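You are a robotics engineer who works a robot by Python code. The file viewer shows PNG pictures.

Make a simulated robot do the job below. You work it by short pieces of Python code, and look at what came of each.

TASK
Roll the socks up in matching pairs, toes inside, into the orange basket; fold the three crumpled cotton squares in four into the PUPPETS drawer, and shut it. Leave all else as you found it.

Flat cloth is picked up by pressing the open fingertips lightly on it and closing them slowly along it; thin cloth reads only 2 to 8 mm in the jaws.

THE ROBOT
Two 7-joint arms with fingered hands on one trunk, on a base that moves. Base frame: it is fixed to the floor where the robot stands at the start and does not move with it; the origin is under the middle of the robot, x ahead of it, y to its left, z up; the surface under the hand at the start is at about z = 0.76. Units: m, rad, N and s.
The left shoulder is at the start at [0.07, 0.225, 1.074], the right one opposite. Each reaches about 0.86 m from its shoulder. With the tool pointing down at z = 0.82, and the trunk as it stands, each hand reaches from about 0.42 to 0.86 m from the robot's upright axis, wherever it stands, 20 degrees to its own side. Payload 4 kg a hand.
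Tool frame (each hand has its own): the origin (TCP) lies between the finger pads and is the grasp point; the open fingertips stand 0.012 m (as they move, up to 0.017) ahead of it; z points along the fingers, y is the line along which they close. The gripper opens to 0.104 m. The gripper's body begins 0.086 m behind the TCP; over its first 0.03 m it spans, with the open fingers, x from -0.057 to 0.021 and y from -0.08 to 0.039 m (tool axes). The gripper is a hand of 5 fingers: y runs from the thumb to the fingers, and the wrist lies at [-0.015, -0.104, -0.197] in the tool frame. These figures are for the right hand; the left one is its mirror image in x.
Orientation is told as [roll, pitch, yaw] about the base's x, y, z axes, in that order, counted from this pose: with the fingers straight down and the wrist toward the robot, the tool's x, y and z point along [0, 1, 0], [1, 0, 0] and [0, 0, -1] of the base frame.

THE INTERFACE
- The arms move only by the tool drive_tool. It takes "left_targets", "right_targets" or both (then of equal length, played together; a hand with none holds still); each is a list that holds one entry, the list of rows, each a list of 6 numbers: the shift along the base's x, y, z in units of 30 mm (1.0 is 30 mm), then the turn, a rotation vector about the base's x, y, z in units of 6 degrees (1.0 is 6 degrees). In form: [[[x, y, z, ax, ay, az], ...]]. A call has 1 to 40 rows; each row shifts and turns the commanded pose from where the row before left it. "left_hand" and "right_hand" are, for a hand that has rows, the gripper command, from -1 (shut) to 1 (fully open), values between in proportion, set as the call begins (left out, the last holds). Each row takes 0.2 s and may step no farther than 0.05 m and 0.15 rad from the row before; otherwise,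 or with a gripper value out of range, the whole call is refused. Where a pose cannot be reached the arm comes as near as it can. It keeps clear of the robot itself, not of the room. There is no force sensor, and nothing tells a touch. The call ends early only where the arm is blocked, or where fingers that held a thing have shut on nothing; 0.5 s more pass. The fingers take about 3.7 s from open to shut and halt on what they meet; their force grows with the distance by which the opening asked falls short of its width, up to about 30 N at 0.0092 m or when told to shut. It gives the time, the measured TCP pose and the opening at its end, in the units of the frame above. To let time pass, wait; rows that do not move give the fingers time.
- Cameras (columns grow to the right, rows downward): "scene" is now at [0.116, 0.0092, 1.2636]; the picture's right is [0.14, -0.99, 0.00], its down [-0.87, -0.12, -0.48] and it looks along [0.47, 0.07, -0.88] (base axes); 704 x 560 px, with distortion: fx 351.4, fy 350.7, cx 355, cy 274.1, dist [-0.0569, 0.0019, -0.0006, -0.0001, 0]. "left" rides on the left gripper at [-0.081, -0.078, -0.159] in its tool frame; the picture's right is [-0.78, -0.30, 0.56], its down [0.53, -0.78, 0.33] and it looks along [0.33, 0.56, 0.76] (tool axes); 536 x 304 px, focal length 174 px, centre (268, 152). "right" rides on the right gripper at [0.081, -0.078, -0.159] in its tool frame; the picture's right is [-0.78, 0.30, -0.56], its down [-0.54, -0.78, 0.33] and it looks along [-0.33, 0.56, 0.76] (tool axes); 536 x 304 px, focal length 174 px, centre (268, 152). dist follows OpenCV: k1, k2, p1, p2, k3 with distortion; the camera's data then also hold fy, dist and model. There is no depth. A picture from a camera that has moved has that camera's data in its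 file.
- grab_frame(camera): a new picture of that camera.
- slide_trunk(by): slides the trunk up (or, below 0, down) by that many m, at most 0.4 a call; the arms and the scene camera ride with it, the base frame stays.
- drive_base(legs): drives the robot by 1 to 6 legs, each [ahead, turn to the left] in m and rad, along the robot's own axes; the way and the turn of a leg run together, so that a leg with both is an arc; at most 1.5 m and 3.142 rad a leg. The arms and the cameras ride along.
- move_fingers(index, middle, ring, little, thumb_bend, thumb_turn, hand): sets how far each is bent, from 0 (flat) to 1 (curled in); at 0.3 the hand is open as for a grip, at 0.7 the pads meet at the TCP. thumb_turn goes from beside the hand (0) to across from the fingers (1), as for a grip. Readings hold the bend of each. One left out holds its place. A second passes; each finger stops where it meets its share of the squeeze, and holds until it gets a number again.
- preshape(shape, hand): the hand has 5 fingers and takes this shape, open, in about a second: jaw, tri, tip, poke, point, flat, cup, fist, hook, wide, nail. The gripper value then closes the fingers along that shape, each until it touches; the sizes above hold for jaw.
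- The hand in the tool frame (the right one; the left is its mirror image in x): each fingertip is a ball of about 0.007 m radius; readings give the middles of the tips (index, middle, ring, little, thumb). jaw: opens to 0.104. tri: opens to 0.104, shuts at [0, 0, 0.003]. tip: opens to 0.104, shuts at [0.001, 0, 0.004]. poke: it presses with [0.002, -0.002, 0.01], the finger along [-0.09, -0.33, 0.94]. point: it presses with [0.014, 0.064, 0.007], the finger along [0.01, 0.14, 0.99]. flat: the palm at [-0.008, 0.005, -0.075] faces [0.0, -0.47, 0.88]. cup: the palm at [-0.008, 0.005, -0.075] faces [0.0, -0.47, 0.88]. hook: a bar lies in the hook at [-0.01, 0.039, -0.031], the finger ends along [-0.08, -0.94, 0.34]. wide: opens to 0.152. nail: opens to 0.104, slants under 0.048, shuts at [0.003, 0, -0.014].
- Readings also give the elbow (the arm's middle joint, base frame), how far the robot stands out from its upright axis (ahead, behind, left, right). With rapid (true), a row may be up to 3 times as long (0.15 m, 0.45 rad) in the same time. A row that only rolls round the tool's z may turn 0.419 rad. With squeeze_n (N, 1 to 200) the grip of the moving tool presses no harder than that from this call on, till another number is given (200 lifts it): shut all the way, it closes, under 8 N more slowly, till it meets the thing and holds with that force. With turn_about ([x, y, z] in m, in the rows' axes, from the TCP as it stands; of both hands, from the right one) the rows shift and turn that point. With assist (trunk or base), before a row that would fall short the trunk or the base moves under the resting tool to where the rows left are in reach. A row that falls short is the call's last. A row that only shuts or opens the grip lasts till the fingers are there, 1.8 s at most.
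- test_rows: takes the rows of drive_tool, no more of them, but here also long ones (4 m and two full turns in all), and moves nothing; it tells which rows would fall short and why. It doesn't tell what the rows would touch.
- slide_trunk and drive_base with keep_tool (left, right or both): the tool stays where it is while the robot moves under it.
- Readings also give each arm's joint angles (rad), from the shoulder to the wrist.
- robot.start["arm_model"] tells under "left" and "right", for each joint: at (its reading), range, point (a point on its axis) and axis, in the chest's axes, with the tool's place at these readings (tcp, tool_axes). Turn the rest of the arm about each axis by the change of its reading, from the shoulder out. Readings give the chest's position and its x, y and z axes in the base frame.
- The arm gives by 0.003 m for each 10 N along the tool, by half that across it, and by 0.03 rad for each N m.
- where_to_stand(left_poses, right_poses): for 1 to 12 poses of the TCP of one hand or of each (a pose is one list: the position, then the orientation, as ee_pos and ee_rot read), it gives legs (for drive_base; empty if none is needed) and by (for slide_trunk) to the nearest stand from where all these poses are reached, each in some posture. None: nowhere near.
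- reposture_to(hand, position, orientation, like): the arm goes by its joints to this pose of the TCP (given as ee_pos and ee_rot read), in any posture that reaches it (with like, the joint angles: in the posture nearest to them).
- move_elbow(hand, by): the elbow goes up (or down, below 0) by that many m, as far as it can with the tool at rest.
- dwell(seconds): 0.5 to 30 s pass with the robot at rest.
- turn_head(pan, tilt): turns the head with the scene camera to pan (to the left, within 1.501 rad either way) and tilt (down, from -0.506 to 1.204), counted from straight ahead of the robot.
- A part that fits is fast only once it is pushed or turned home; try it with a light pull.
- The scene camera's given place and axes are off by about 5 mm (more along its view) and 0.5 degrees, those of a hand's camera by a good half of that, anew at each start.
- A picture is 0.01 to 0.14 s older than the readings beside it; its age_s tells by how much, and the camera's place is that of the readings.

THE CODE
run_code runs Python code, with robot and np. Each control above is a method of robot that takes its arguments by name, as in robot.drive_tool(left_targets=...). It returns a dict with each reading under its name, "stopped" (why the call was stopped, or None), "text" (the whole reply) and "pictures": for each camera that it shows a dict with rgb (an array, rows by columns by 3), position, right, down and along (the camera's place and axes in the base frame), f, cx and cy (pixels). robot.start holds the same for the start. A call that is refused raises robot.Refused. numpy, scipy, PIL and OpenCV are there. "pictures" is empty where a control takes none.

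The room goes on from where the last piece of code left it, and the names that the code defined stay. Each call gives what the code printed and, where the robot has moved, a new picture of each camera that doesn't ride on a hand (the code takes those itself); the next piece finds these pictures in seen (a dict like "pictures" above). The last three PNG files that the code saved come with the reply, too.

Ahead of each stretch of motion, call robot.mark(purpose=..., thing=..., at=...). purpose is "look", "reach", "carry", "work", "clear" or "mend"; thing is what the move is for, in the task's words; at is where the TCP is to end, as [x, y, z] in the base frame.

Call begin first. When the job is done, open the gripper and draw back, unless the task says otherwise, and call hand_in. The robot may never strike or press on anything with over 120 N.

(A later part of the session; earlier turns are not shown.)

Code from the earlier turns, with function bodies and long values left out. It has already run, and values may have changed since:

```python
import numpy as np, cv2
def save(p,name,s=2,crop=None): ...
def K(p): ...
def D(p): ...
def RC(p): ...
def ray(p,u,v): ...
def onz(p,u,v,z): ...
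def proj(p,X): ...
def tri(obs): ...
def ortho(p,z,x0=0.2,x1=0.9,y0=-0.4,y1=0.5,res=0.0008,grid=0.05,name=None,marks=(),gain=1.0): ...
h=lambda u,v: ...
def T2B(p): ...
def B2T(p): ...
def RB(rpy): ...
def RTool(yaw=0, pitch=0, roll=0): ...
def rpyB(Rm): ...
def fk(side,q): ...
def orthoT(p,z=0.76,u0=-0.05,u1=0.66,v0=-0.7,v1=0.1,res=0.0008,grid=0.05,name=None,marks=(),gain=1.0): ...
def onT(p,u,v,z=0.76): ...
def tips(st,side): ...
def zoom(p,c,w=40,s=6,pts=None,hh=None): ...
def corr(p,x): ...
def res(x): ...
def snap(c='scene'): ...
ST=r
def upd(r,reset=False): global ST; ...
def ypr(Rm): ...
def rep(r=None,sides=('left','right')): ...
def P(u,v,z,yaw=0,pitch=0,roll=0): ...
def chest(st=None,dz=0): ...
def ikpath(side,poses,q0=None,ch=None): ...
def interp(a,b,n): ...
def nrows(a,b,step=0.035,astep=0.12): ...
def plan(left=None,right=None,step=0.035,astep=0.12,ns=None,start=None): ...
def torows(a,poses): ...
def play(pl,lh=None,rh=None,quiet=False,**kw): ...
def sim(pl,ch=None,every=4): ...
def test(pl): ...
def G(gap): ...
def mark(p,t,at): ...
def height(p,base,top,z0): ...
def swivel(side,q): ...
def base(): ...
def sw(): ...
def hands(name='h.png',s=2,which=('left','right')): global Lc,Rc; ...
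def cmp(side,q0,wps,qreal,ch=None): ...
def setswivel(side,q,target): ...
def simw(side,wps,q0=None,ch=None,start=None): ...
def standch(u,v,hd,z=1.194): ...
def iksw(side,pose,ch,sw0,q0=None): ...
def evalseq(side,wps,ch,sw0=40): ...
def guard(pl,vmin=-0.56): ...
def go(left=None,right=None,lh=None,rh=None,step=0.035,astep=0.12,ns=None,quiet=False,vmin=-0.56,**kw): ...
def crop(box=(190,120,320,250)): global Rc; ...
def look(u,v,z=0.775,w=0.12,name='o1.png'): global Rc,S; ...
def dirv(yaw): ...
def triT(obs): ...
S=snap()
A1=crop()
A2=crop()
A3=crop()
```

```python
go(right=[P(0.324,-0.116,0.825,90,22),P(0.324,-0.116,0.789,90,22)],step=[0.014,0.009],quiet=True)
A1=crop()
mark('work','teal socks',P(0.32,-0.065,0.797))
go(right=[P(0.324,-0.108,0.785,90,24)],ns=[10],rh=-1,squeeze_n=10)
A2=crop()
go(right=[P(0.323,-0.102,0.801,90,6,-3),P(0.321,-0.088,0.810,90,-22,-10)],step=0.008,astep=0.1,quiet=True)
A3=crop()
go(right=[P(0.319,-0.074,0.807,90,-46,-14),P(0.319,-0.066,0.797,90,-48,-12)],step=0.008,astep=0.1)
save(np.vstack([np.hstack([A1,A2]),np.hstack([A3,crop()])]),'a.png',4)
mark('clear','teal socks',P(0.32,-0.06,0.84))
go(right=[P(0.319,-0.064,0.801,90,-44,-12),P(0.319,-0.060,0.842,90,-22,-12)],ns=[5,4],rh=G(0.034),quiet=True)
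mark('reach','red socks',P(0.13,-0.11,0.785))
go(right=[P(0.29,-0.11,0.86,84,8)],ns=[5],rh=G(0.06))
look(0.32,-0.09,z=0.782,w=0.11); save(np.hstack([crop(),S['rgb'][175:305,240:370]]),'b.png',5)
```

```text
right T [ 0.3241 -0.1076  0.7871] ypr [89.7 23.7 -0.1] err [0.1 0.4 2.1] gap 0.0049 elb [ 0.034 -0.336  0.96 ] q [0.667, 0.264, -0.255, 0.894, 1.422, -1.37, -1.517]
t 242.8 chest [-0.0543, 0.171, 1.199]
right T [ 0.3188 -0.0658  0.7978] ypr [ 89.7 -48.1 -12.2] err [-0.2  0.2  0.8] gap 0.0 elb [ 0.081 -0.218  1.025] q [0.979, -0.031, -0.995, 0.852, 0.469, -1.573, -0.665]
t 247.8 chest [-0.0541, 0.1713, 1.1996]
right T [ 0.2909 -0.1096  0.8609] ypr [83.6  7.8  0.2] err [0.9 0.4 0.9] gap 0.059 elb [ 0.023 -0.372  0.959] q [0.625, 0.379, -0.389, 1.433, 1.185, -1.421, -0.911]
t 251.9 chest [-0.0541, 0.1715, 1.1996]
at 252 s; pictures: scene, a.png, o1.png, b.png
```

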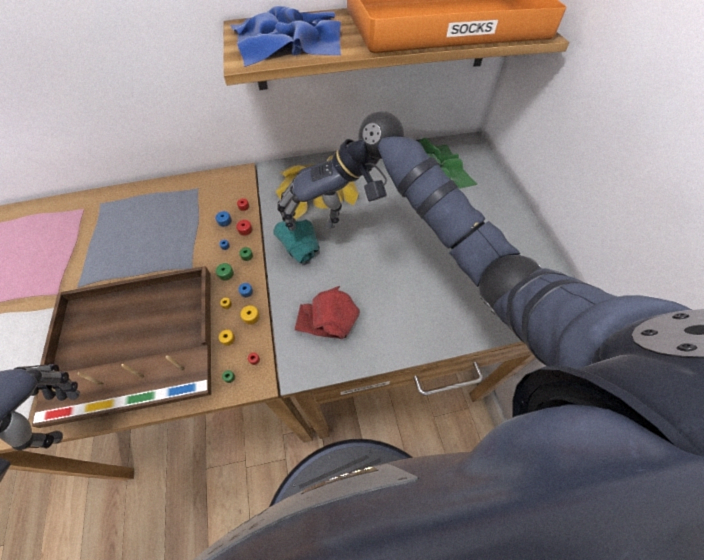

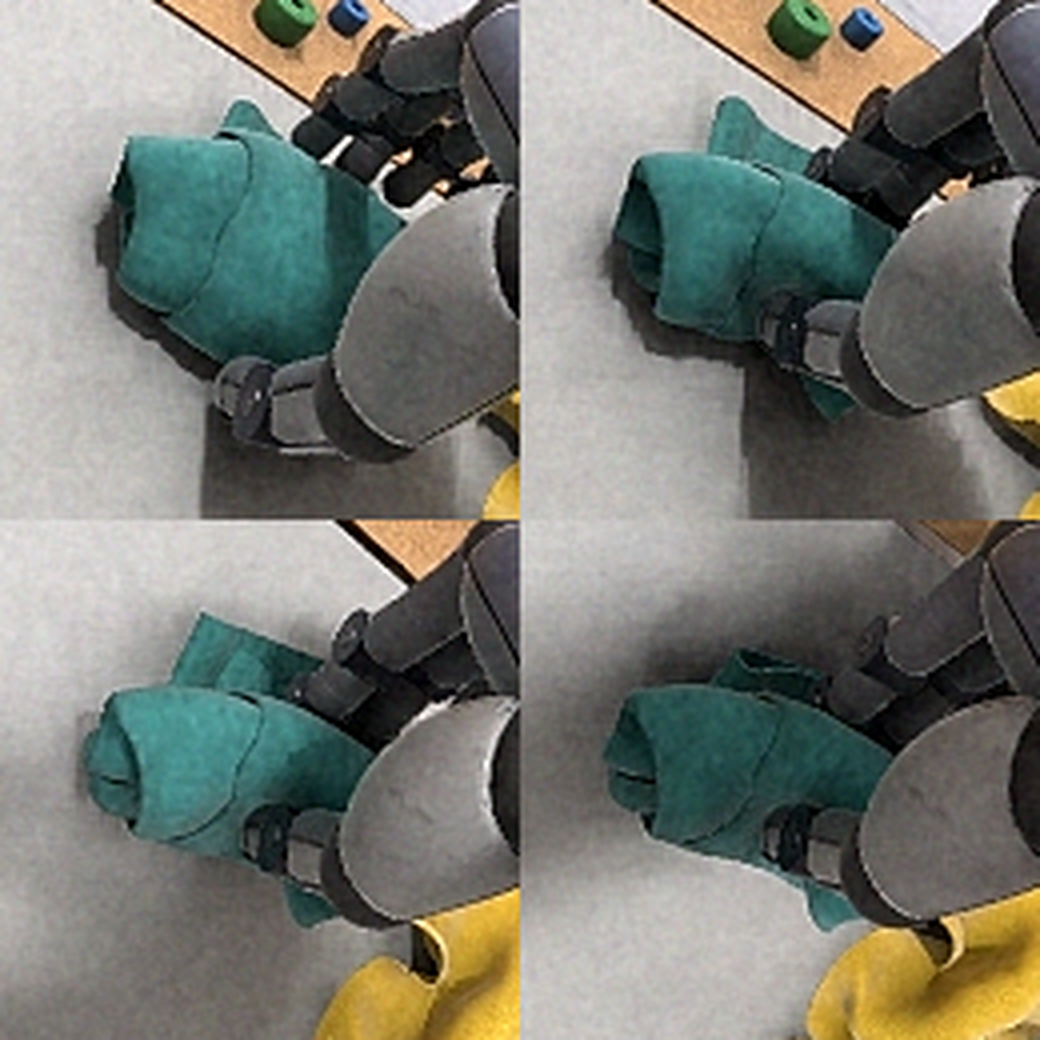

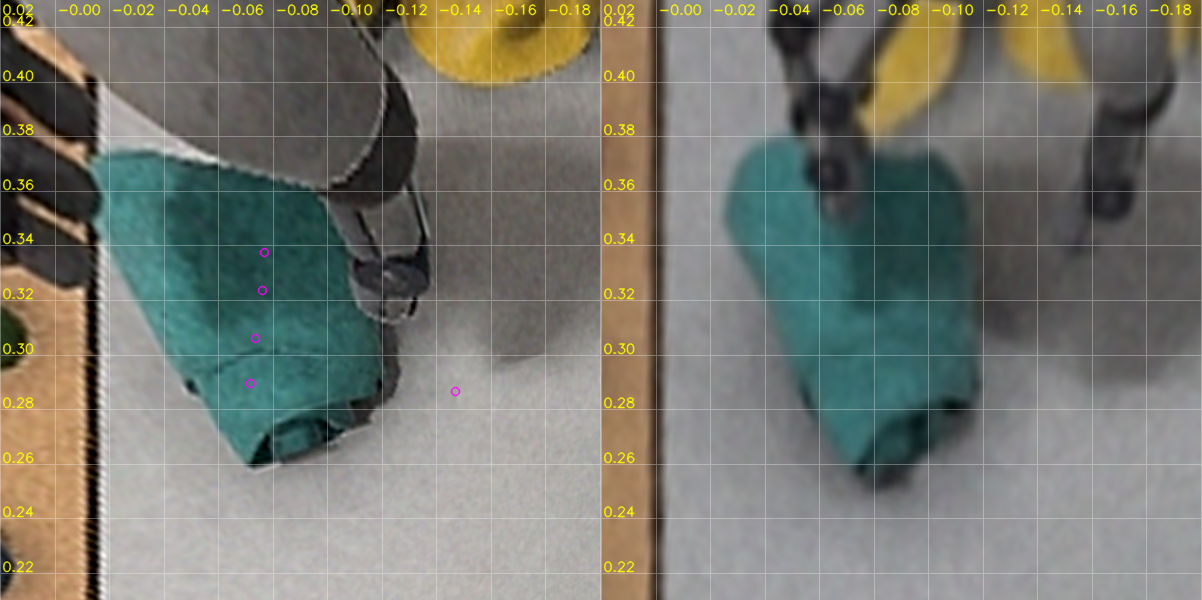

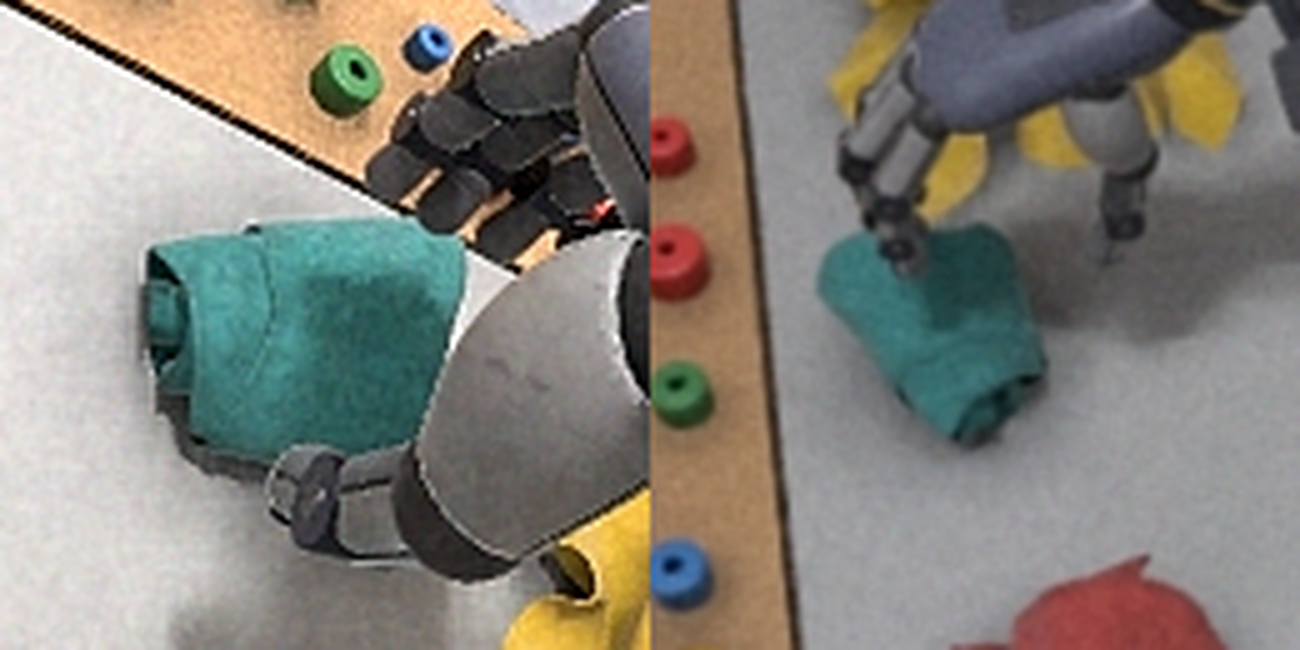

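```python
wp=[P(0.125,-0.122,0.83,74,12),P(0.125,-0.122,0.781,74,12),P(0.126,-0.113,0.779,74,15),P(0.126,-0.108,0.80,76,0,-4),P(0.127,-0.098,0.811,80,-24,-12),P(0.128,-0.088,0.808,84,-46,-18),P(0.128,-0.082,0.798,84,-48,-16)]
simw('right',wp)
go(right=wp[:1],rh=G(0.076),step=0.03)
look(0.125,-0.11,z=0.778,w=0.11)
```

```text
[ 0.125 -0.122  0.83 ] [74. 12.  0.] q [ 0.02  0.51 -0.28  2.1   1.01 -1.22 -0.62] sw 34.9 elb [-0.14 -0.44  0.91] minv -0.440 wr [ 0.1  -0.26  1.  ] 
  [ 0.125 -0.122  0.781] [74. 12.  0.] q [-0.03  0.48 -0.3   1.99  1.01 -1.11 -0.74] sw 34.8 elb [-0.15 -0.44  0.9 ] minv -0.440 wr [ 0.1  -0.26  0.95] 
  [ 0.126 -0.113  0.779] [74. 15.  0.] q [-0.04  0.47 -0.3   1.97  1.04 -1.07 -0.79] sw 33.9 elb [-0.16 -0.43  0.9 ] minv -0.432 wr [ 0.1  -0.26  0.94] 
  [ 0.126 -0.108  0.8  ] [76. -0. -4.] q [ 0.13  0.44 -0.44  2.06  0.75 -1.35 -0.54] sw 31.5 elb [-0.11 -0.41  0.9 ] minv -0.429 wr [ 0.1  -0.21  1.  ] 
  [ 0.127 -0.098  0.811] [ 80. -24. -12.] q [ 0.37  0.3  -0.74  2.01  0.4  -1.76 -0.38] sw 30.0 elb [-0.05 -0.35  0.91] minv -0.405 wr [ 0.09 -0.11  1.03] 
  [ 0.128 -0.088  0.808] [ 84. -46. -18.] q [ 0.52  0.14 -0.98  1.79  0.17 -2.01 -0.32] sw 32.4 elb [-0.01 -0.29  0.92] minv -0.342 wr [ 0.08 -0.01  1.01] 
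  [ 0.128 -0.082  0.798] [ 84. -48. -16.] q [ 0.53  0.11 -0.98  1.71  0.18 -2.01 -0.32] sw 31.8 elb [-0.01 -0.28  0.92] minv -0.282 wr [ 0.09 -0.    1.  ] 
right T [ 0.1255 -0.1215  0.831 ] ypr [73.6 11.9  0.4] err [0.5 0.5 1. ] gap 0.0749 elb [-0.137 -0.441  0.909] q [0.028, 0.508, -0.279, 2.108, 1.012, -1.222, -0.599]
t 253.7 chest [-0.0536, 0.1714, 1.1987]
at 254 s; pictures: scene, o1.png
```

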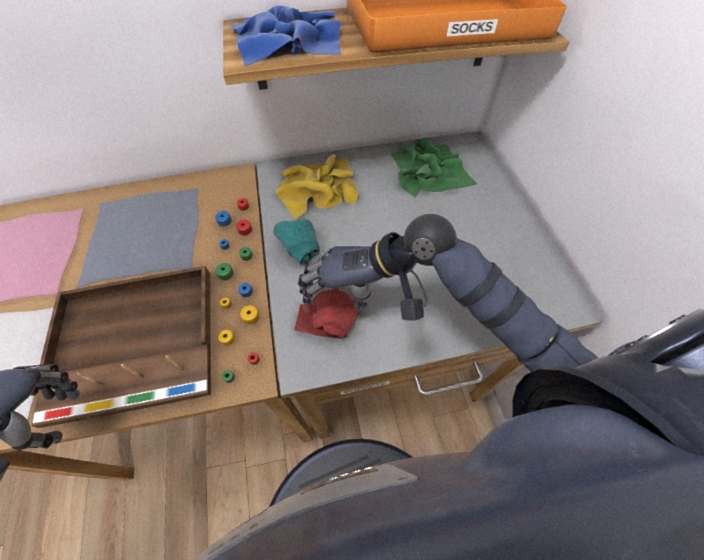

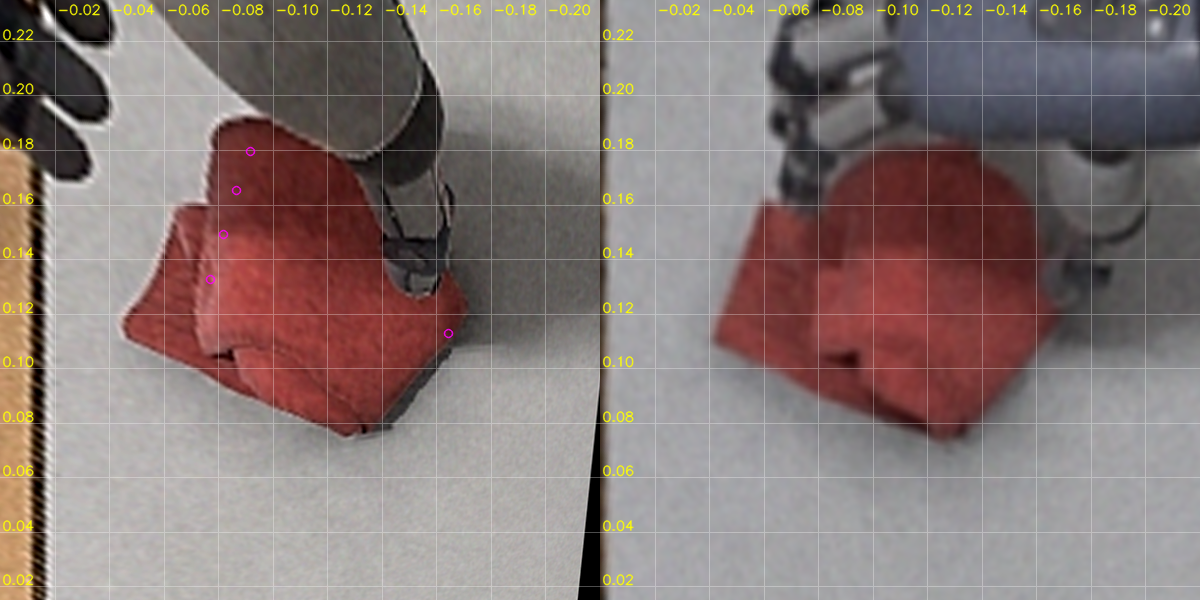

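```python
upd(robot.slide_trunk(by=0.07,keep_tool='right'),True); rep(); sw()
wp=[P(0.123,-0.124,0.780,74,12),P(0.125,-0.114,0.778,74,15),P(0.126,-0.110,0.80,76,0),P(0.127,-0.101,0.811,80,-24),P(0.128,-0.092,0.808,84,-46),P(0.128,-0.086,0.798,84,-48)]
simw('right',wp)
go(right=wp[:1],step=0.012,quiet=True); A1=crop()
mark('work','red socks',wp[-1])
go(right=wp[1:2],ns=[12],rh=-1,squeeze_n=10); A2=crop()
go(right=wp[2:4],step=0.008,astep=0.1,quiet=True); A3=crop()
go(right=wp[4:],step=0.008,astep=0.1)
save(np.vstack([np.hstack([A1,A2]),np.hstack([A3,crop()])]),'a.png',4)
```

```text
left T [-0.0069  0.2786  0.9739] ypr [-9.1 -0.  -0.1] err [0. 0. 0.] gap 0.0393 elb [-0.311  0.47   1.343] q [0.084, 1.836, -0.682, 2.489, 0.559, -0.55, 1.093]
right T [ 0.1254 -0.1213  0.8304] ypr [73.7 11.8  0.5] err [0. 0. 0.] gap 0.0749 elb [-0.157 -0.434  0.971] q [-0.035, 0.475, -0.318, 1.941, 1.011, -1.077, -0.771]
t 255.4 chest [-0.0541, 0.1712, 1.2676]
swivel [119.5, 34.9]
  [ 0.123 -0.124  0.78 ] [74. 12.  0.] q [-0.06  0.45 -0.34  1.8   1.04 -0.97 -0.92] sw 35.2 elb [-0.17 -0.43  0.97] minv -0.433 wr [ 0.1  -0.27  0.95] 
  [ 0.125 -0.114  0.778] [74. 15.  0.] q [-0.07  0.43 -0.34  1.77  1.1  -0.93 -0.98] sw 34.2 elb [-0.17 -0.42  0.96] minv -0.422 wr [ 0.1  -0.26  0.94] 
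  [ 0.126 -0.11   0.8  ] [76. -0.  0.] q [ 0.08  0.41 -0.45  1.86  0.8  -1.21 -0.67] sw 31.4 elb [-0.13 -0.41  0.96] minv -0.421 wr [ 0.12 -0.21  1.  ] 
  [ 0.127 -0.101  0.811] [ 80. -24.   0.] q [ 0.34  0.29 -0.68  1.76  0.55 -1.63 -0.48] sw 29.4 elb [-0.06 -0.35  0.97] minv -0.400 wr [ 0.14 -0.12  1.03] 
  [ 0.128 -0.092  0.808] [ 84. -46.   0.] q [ 0.52  0.12 -0.88  1.49  0.4  -1.87 -0.44] sw 31.2 elb [-0.01 -0.29  0.99] minv -0.339 wr [ 0.15 -0.02  1.02] 
  [ 0.128 -0.086  0.798] [ 84. -48.   0.] q [ 0.53  0.09 -0.91  1.42  0.38 -1.86 -0.44] sw 31.2 elb [-0.01 -0.27  0.99] minv -0.275 wr [ 0.15 -0.01  1.01] 
right T [ 0.1252 -0.1144  0.7797] ypr [74.1 14.8 -0.3] err [ 0.2 -0.4  1.7] gap 0.0044 elb [-0.167 -0.425  0.966] q [-0.063, 0.442, -0.349, 1.78, 1.093, -0.929, -0.97]
t 259.9 chest [-0.0546, 0.1714, 1.2676]
right T [ 0.1278 -0.0864  0.798 ] ypr [ 84.1 -47.9   0.1] err [-0.2 -0.4  0. ] gap 0.0 elb [ 0.017 -0.293  1.011] q [0.642, 0.164, -1.087, 1.419, 0.576, -1.792, -0.309]
t 264.2 chest [-0.054, 0.1716, 1.2685]
at 265 s; pictures: scene, a.png
```

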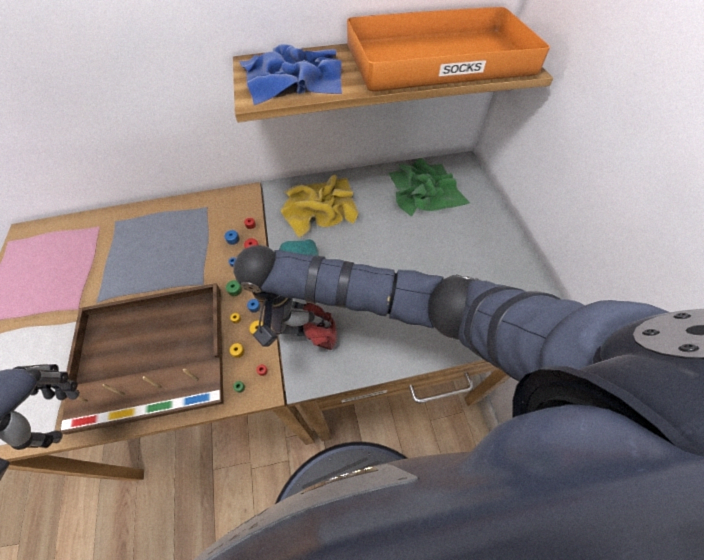

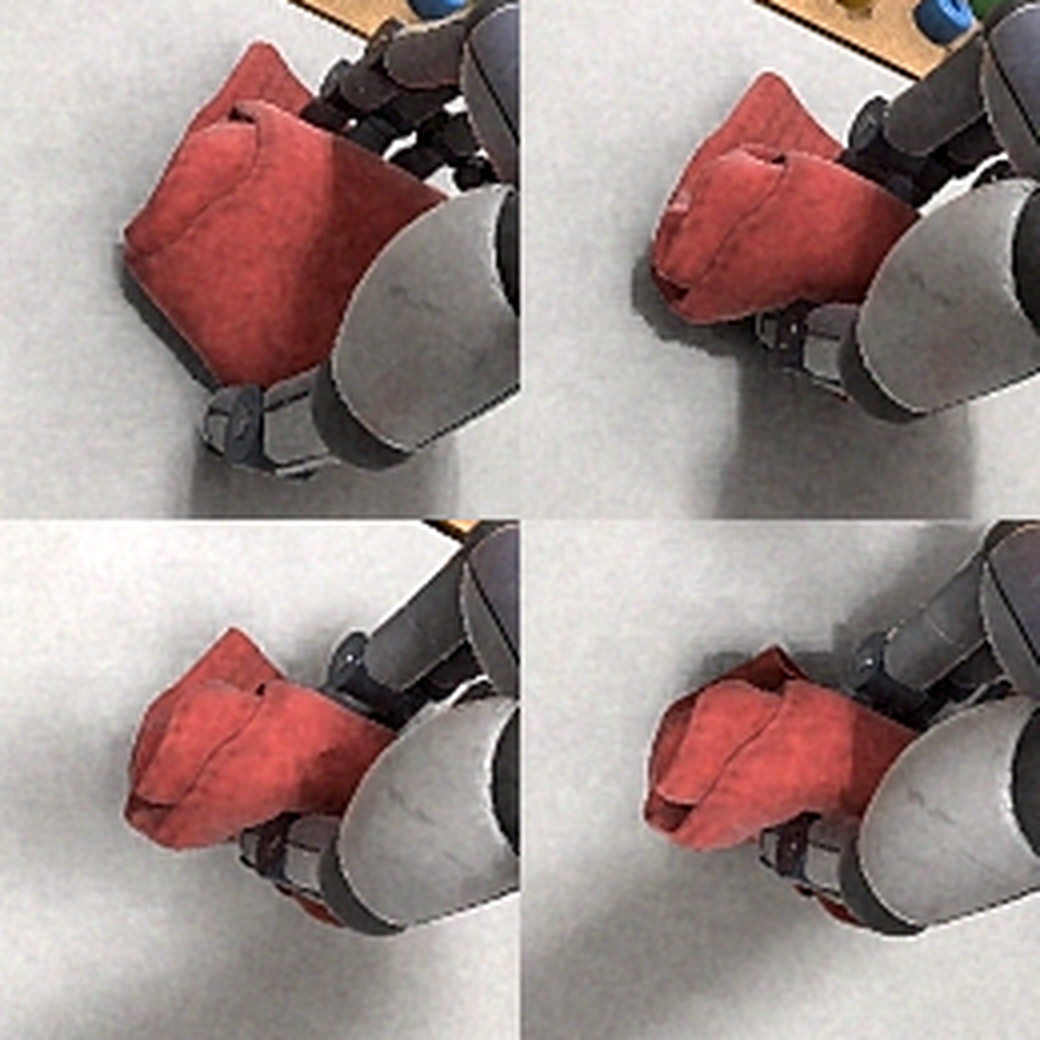

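```python
mark('clear','red socks',P(0.128,-0.075,0.85))
go(right=[P(0.128,-0.080,0.803,84,-42),P(0.128,-0.072,0.85,84,-20)],ns=[7,4],rh=G(0.045),quiet=True)
mark('reach','red socks',P(0.128,-0.10,0.785))
go(right=[P(0.125,-0.12,0.865,78,8)],ns=[5],rh=G(0.07))
look(0.125,-0.10,z=0.782,w=0.11); save(np.hstack([crop(),S['rgb'][260:390,250:380]]),'b.png',5)
```

```text
right T [ 0.1243 -0.1202  0.8648] ypr [78.2  7.8  0. ] err [-0.7 -0.2 -0.2] gap 0.0676 elb [-0.087 -0.49   1.025] q [0.209, 0.731, -0.621, 2.009, 1.089, -0.99, -0.539]
t 269.0 chest [-0.0539, 0.1717, 1.2692]
at 269 s; pictures: scene, o1.png, b.png
```

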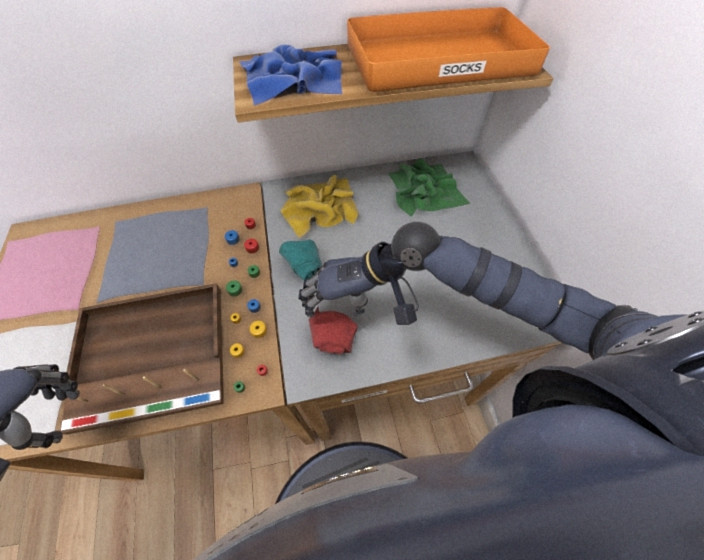

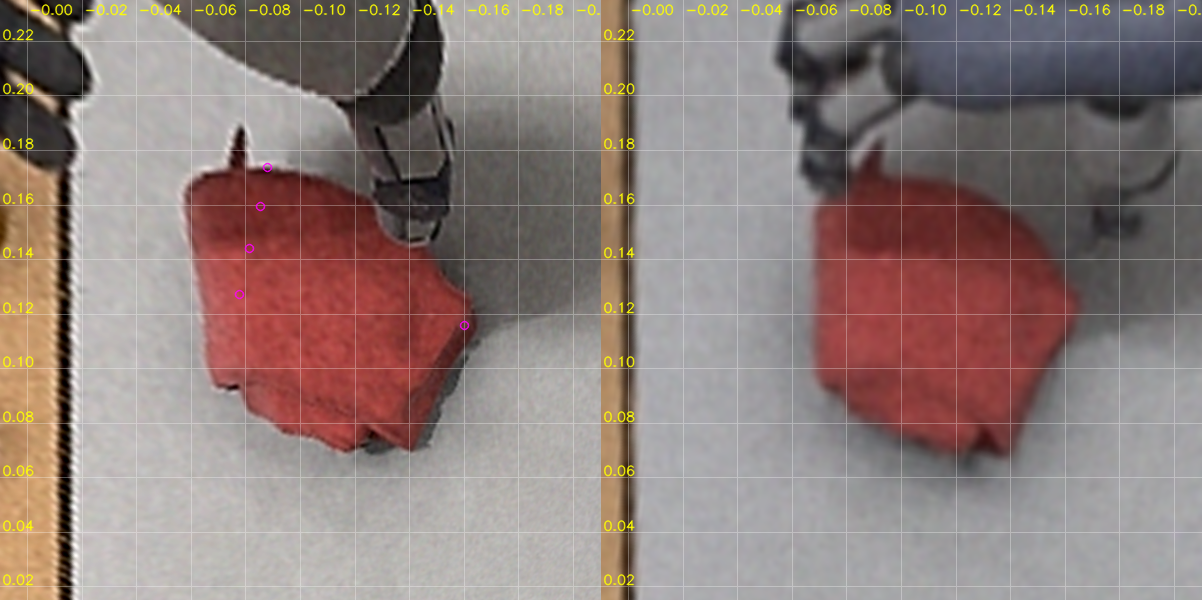

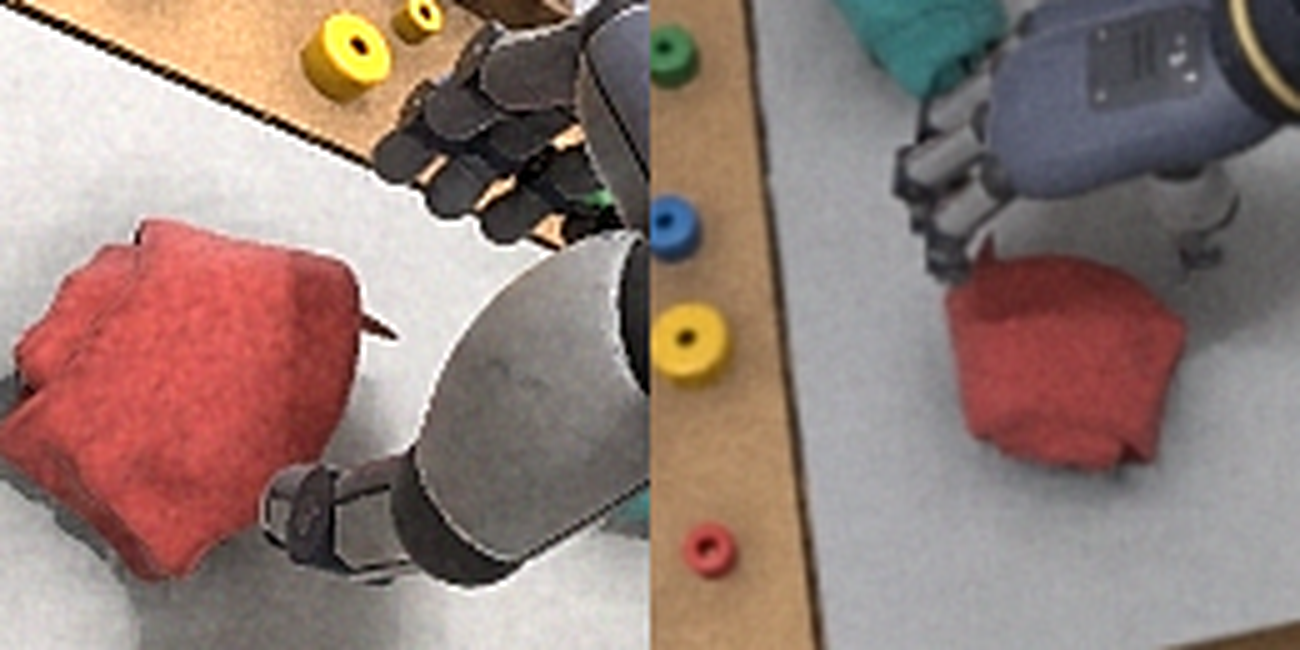

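```python
go(right=[P(0.122,-0.090,0.82,84,12),P(0.122,-0.090,0.786,84,12)],step=[0.016,0.009],rh=G(0.046),ns=[5,4],quiet=True); A1=crop()
mark('work','red socks',P(0.122,-0.112,0.797))
go(right=[P(0.122,-0.088,0.783,84,14)],ns=[8],rh=-1,squeeze_n=15); A2=crop()
go(right=[P(0.122,-0.093,0.803,84,2),P(0.122,-0.112,0.818,84,-28)],step=0.008,astep=0.1,quiet=True); A3=crop()
go(right=[P(0.122,-0.118,0.812,84,-48),P(0.122,-0.112,0.796,84,-52)],step=0.008,astep=0.1)
save(np.vstack([np.hstack([A1,A2]),np.hstack([A3,crop()])]),'a.png',4)
S=snap(); save(S['rgb'][270:380,250:380],'b.png',6)
```

```text
right T [ 0.1212 -0.0872  0.7878] ypr [83.8 14.  -0.6] err [-0.8  0.8  4.8] gap 0.0 elb [-0.095 -0.458  0.999] q [0.183, 0.613, -0.703, 1.731, 1.258, -0.812, -0.937]
t 273.7 chest [-0.0554, 0.1709, 1.2693]
right T [ 0.1214 -0.1131  0.7955] ypr [ 84.  -52.3  -0.4] err [-0.6 -1.1 -0.5] gap 0.0 elb [ 0.026 -0.309  1.019] q [0.675, 0.22, -1.18, 1.445, 0.625, -1.812, -0.253]
t 278.1 chest [-0.0539, 0.1716, 1.2689]
at 279 s; pictures: scene, a.png, b.png
```

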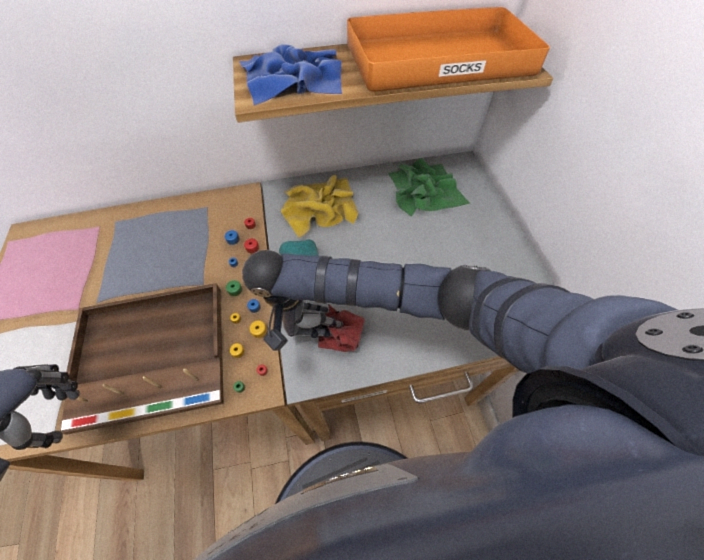

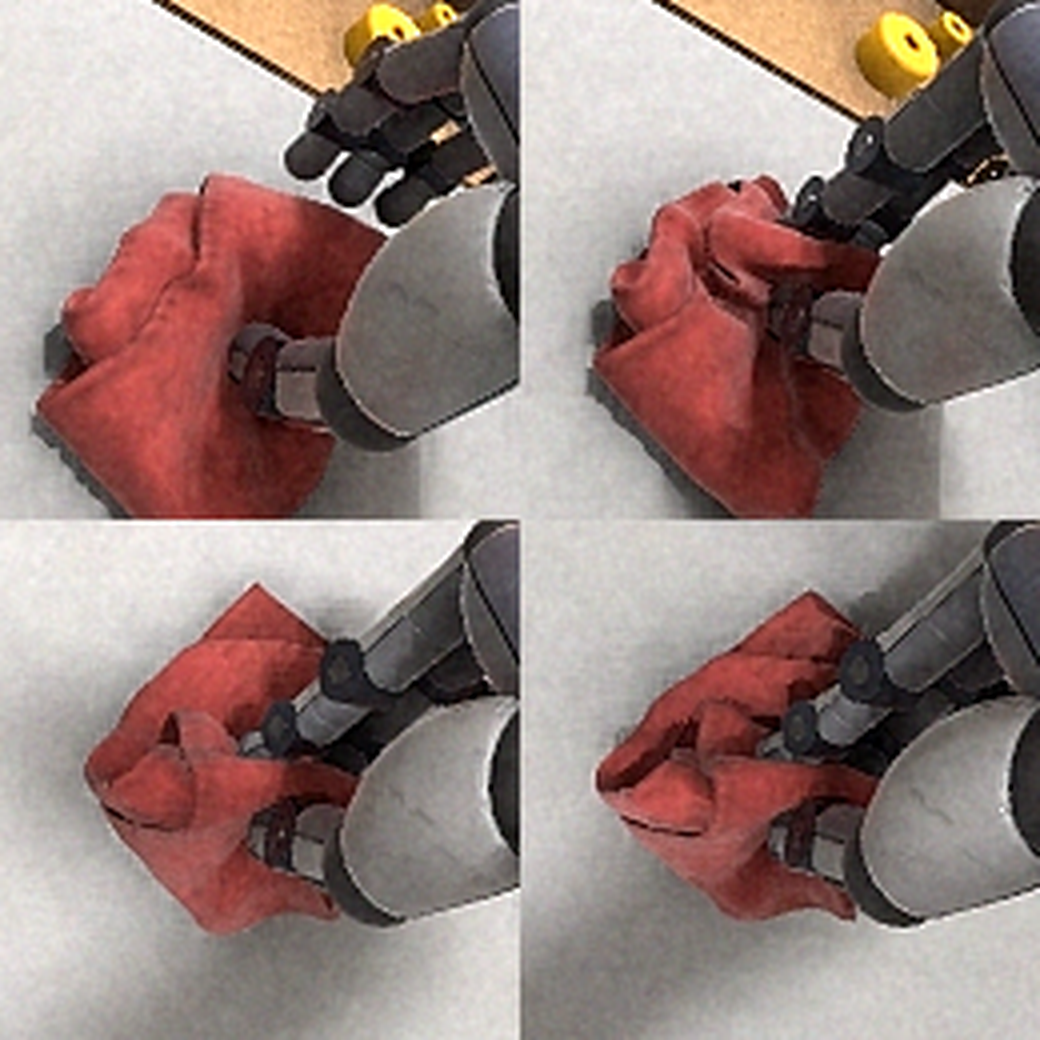

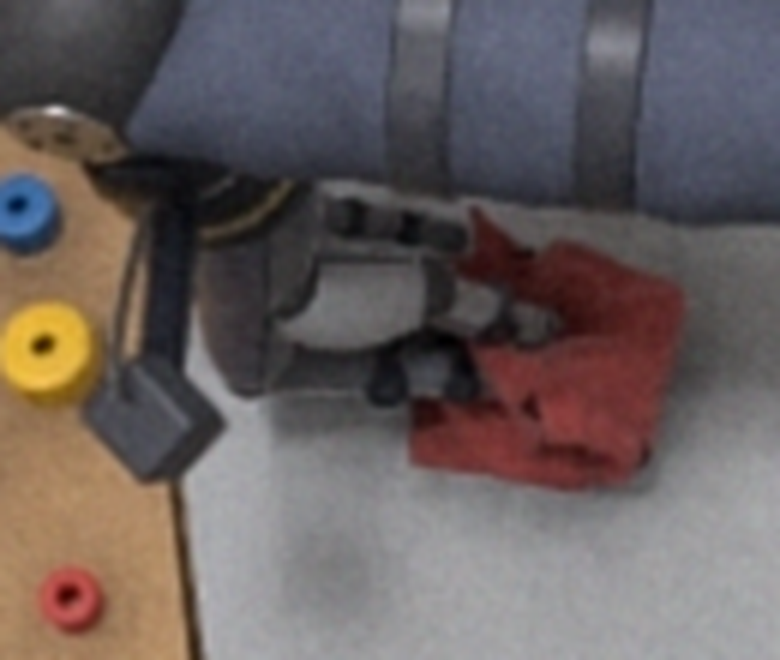

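```python
mark('clear','red socks',P(0.122,-0.10,0.84))
go(right=[P(0.122,-0.110,0.799,84,-48),P(0.122,-0.102,0.838,84,-24)],ns=[5,4],rh=G(0.03),quiet=True)
mark('reach','red socks',P(0.122,-0.135,0.785))
go(right=[P(0.118,-0.145,0.86,80,12)],ns=[6],rh=G(0.055))
look(0.12,-0.13,z=0.782,w=0.11); save(np.hstack([crop(),S['rgb'][260:390,270:400]]),'b.png',5)
```

```text
right T [ 0.1177 -0.1457  0.8597] ypr [80.  11.8 -0.3] err [-0.3 -0.7 -0.3] gap 0.0533 elb [-0.101 -0.519  1.046] q [0.145, 0.843, -0.604, 1.998, 1.272, -0.855, -0.71]
t 283.6 chest [-0.054, 0.1712, 1.2689]
at 284 s; pictures: scene, o1.png, b.png
```

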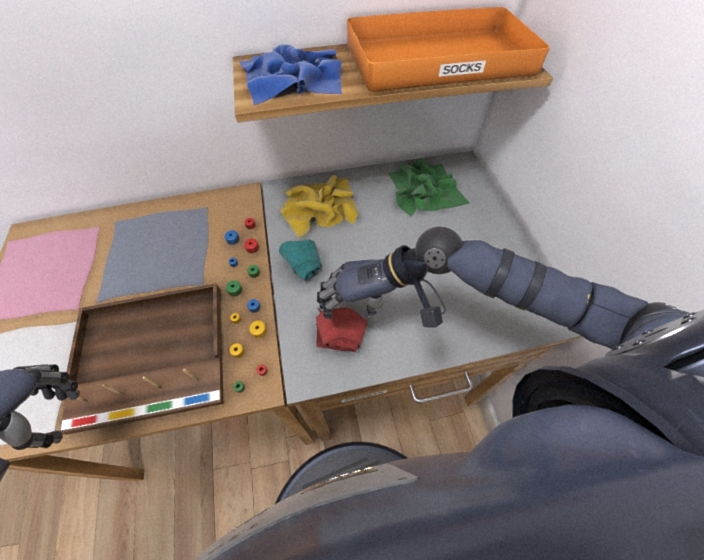

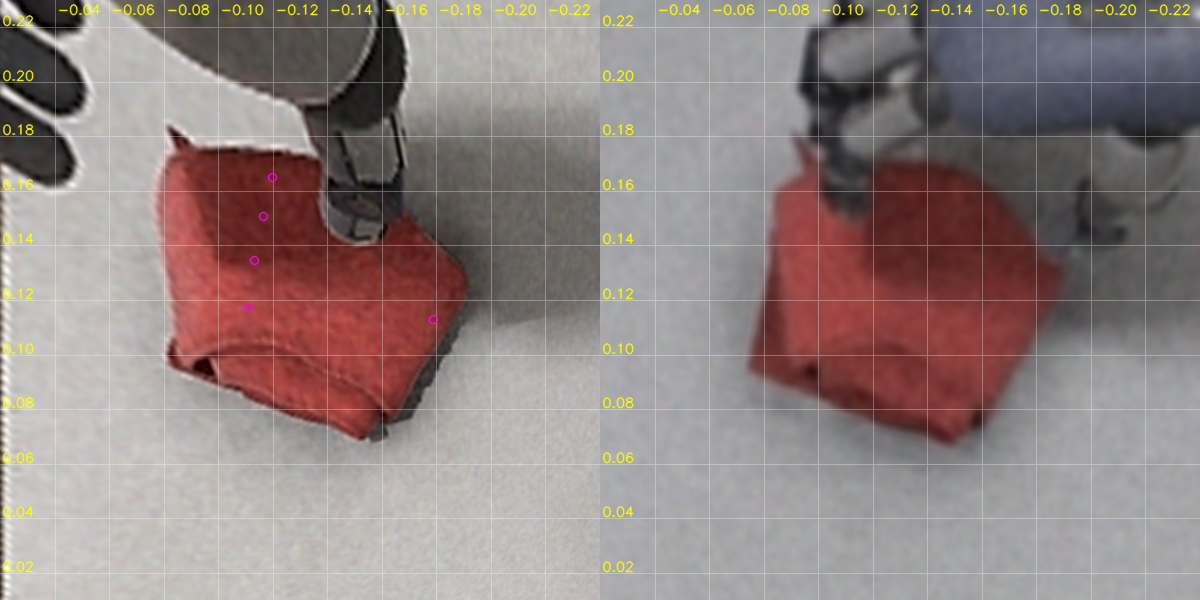

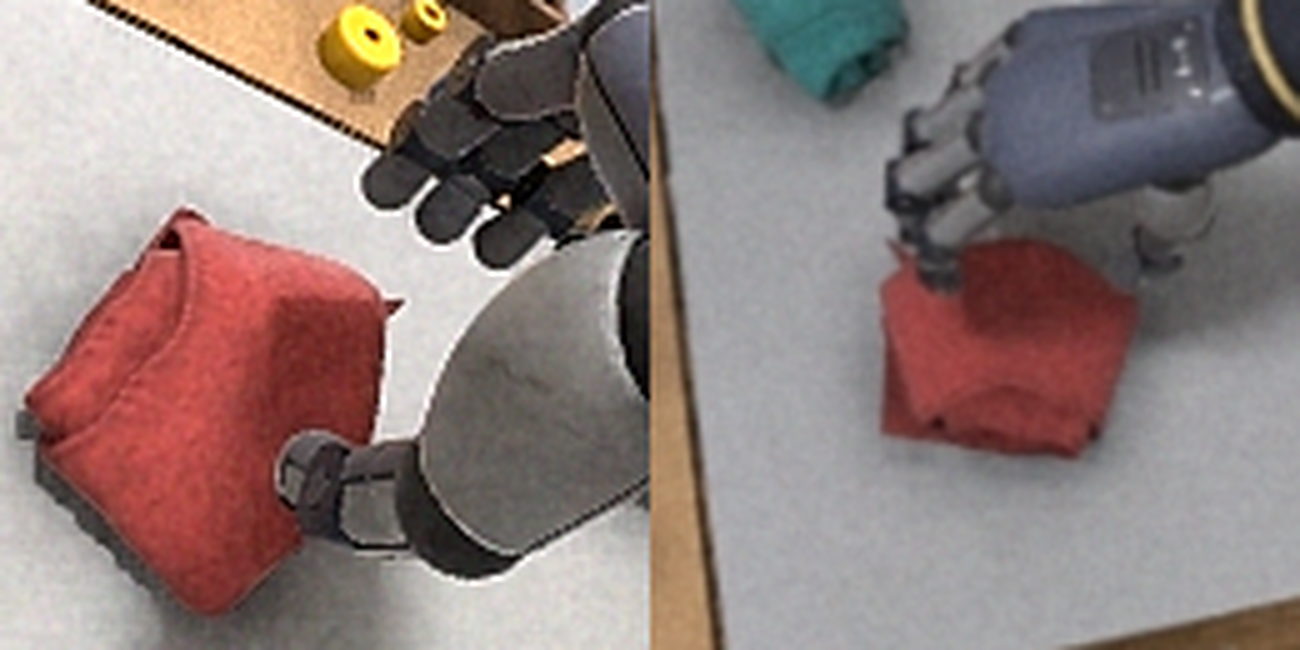

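```python
wp=[P(0.124,-0.112,0.785,84,5),P(0.124,-0.116,0.81,84,0),P(0.122,-0.15,0.855,78,0),P(0.118,-0.20,0.86,68,8),P(0.108,-0.245,0.825,56,15),P(0.10,-0.262,0.79,50,20)]
simw('right',wp)
print(); simw('right',wp,q0=setswivel('right',ST['right_joint angles'],42)); sw()
print(fk('right',setswivel('right',ST['right_joint angles'],42))[2][3]-fk('right',ST['right_joint angles'])[2][3])
```

```text
[ 0.124 -0.112  0.785] [84.  5.  0.] q [ 0.25  0.65 -0.76  1.77  1.12 -0.92 -0.76] sw 54.1 elb [-0.08 -0.46  1.01] minv -0.510 wr [ 0.13 -0.23  0.97] 
  [ 0.124 -0.116  0.81 ] [84. -0.  0.] q [ 0.3   0.66 -0.77  1.85  1.04 -1.04 -0.62] sw 53.6 elb [-0.06 -0.46  1.02] minv -0.465 wr [ 0.13 -0.22  1.01] 
  [ 0.122 -0.15   0.855] [78. -0.  0.] q [ 0.26  0.78 -0.68  2.02  1.05 -1.07 -0.47] sw 58.0 elb [-0.08 -0.5   1.04] minv -0.500 wr [ 0.11 -0.26  1.05] 
  [ 0.118 -0.2    0.86 ] [68.  8.  0.] q [ 0.    0.97 -0.5   2.09  1.14 -0.77 -0.47] sw 70.7 elb [-0.13 -0.55  1.08] minv -0.553 wr [ 0.08 -0.33  1.04] 
  [ 0.108 -0.245  0.825] [56. 15.  0.] q [-0.31  1.05 -0.38  2.04  1.16 -0.37 -0.49] sw 85.0 elb [-0.18 -0.58  1.1 ] minv -0.576 wr [ 0.04 -0.38  0.99] 
  [ 0.1   -0.262  0.79 ] [50. 20.  0.] q [-0.34  1.09 -0.53  1.93  1.34 -0.05 -0.66] sw 97.9 elb [-0.18 -0.58  1.11] minv -0.582 wr [ 0.01 -0.4   0.94] 

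  [ 0.124 -0.112  0.785] [84.  5.  0.] q [ 0.09  0.46 -0.47  1.77  1.01 -1.13 -0.9 ] sw 36.7 elb [-0.12 -0.42  0.97] minv -0.459 wr [ 0.13 -0.23  0.97] 
  [ 0.124 -0.116  0.81 ] [84. -0.  0.] q [ 0.14  0.47 -0.5   1.85  0.93 -1.24 -0.77] sw 36.7 elb [-0.11 -0.42  0.98] minv -0.423 wr [ 0.13 -0.22  1.01] 
  [ 0.122 -0.15   0.855] [78. -0.  0.] q [ 0.09  0.56 -0.39  2.02  0.95 -1.3  -0.63] sw 40.1 elb [-0.12 -0.45  0.99] minv -0.451 wr [ 0.11 -0.26  1.05] 
  [ 0.118 -0.2    0.86 ] [68.  8.  0.] q [-0.16  0.65 -0.16  2.09  1.07 -1.09 -0.67] sw 47.4 elb [-0.18 -0.49  1.01] minv -0.491 wr [ 0.08 -0.33  1.04] 
  [ 0.108 -0.245  0.825] [56. 15.  0.] q [-0.43  0.61  0.01  2.04  1.17 -0.81 -0.82] sw 54.2 elb [-0.25 -0.5   1.02] minv -0.497 wr [ 0.04 -0.38  0.99] 
  [ 0.1   -0.262  0.79 ] [50. 20.  0.] q [-0.53  0.55  0.05  1.93  1.34 -0.64 -1.05] sw 57.9 elb [-0.28 -0.48  1.02] minv -0.492 wr [ 0.01 -0.4   0.94] 
swivel [119.5, 62.2]
[-0.0347025   0.06017031 -0.05456638]
at 284 s; pictures: none, as the robot has not moved
```

```python
mark('mend','red socks',P(0.10,-0.262,0.79))
upd(robot.move_elbow(hand='right',by=-0.06),True); sw()
go(right=[P(0.124,-0.112,0.82,84,5),P(0.124,-0.112,0.787,84,5)],step=[0.016,0.009],rh=G(0.044),quiet=True)
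go(right=[P(0.124,-0.112,0.786,84,5)],ns=[7],rh=-1,squeeze_n=15); A1=crop()
go(right=[P(0.124,-0.116,0.812,84,0),P(0.122,-0.15,0.858,78,0)],step=0.012,astep=0.1); A2=crop()
S=snap(); save(np.hstack([A1,A2,S['rgb'][260:390,270:400]]),'a.png',4)
```

```text
swivel [119.5, 39.1]
right T [ 0.1236 -0.1121  0.7873] ypr [83.9  4.9  0.1] err [-0.4 -0.1  1.3] gap 0.0 elb [-0.126 -0.416  0.969] q [0.082, 0.443, -0.442, 1.777, 0.993, -1.157, -0.908]
t 290.1 chest [-0.0543, 0.1711, 1.2684]
right T [ 0.122  -0.1503  0.8589] ypr [78.1 -0.4 -0.1] err [-0.  -0.3  0.9] gap 0.0 elb [-0.121 -0.443  0.983] q [0.084, 0.531, -0.358, 2.025, 0.932, -1.347, -0.639]
t 292.4 chest [-0.0541, 0.1712, 1.269]
at 293 s; pictures: scene, a.png
```

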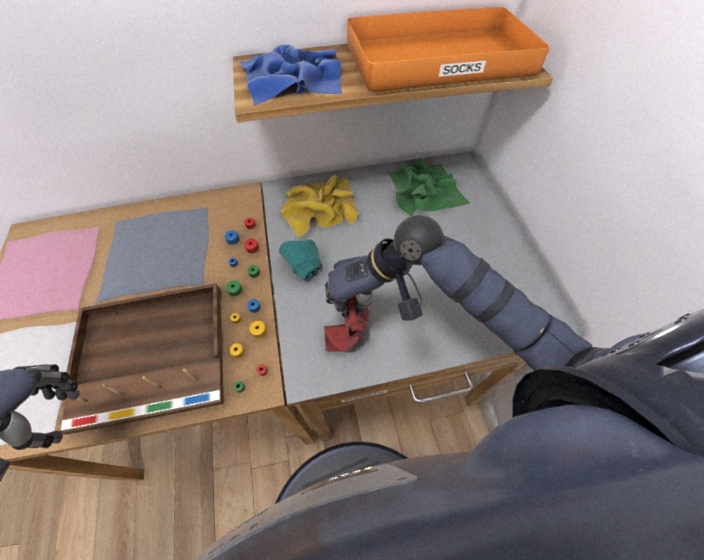

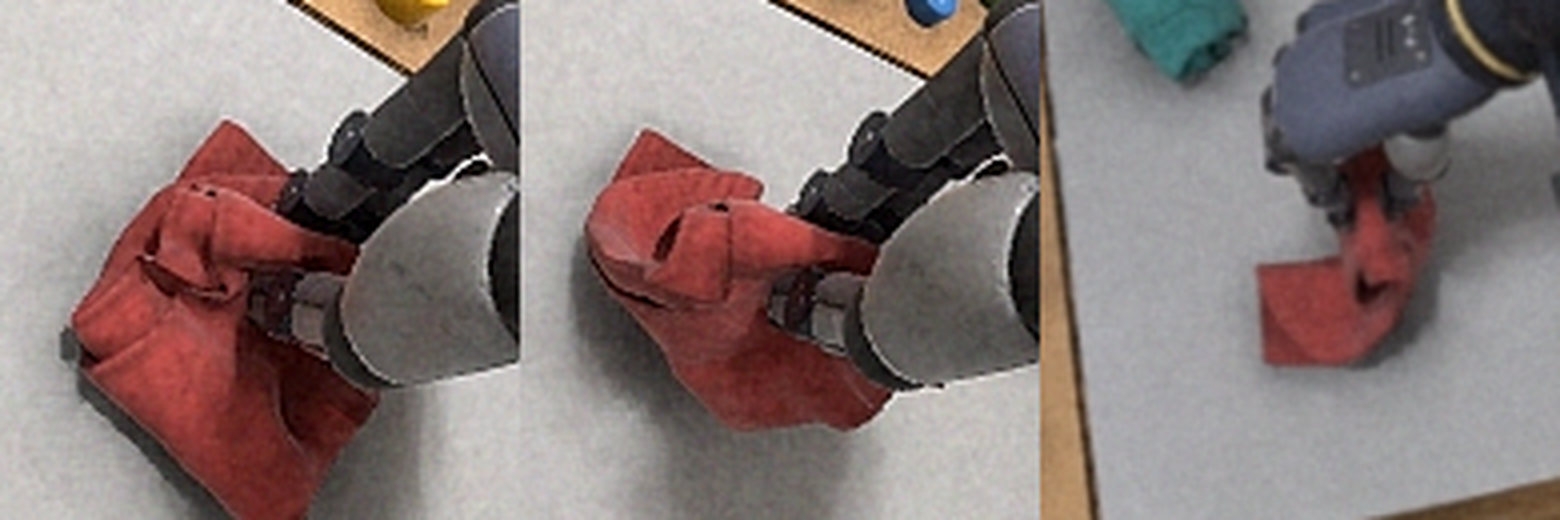

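```python
go(right=[P(0.118,-0.205,0.858,68,6),P(0.108,-0.255,0.822,56,12),P(0.102,-0.272,0.790,52,16)],step=0.012,astep=0.1); A1=crop()
go(right=[P(0.101,-0.273,0.792,52,16),P(0.10,-0.272,0.84,52,10)],ns=[5,3],rh=G(0.042))
look(0.12,-0.20,z=0.775,w=0.13); save(np.hstack([A1,crop()]),'a.png',5)
```

```text
right T [ 0.102  -0.2723  0.7908] ypr [52.  15.9 -0.1] err [ 0.  -0.3  0.8] gap 0.0 elb [-0.278 -0.475  1.009] q [-0.494, 0.522, 0.096, 1.937, 1.248, -0.777, -0.997]
t 296.9 chest [-0.0542, 0.1709, 1.2693]
right T [ 0.1001 -0.2721  0.8409] ypr [52.  10.2 -0.1] err [ 0.1 -0.1  0.9] gap 0.0429 elb [-0.266 -0.493  1.018] q [-0.482, 0.586, 0.127, 2.124, 1.061, -0.932, -0.688]
t 299.8 chest [-0.0541, 0.1712, 1.2692]
at 300 s; pictures: scene, o1.png, a.png
```

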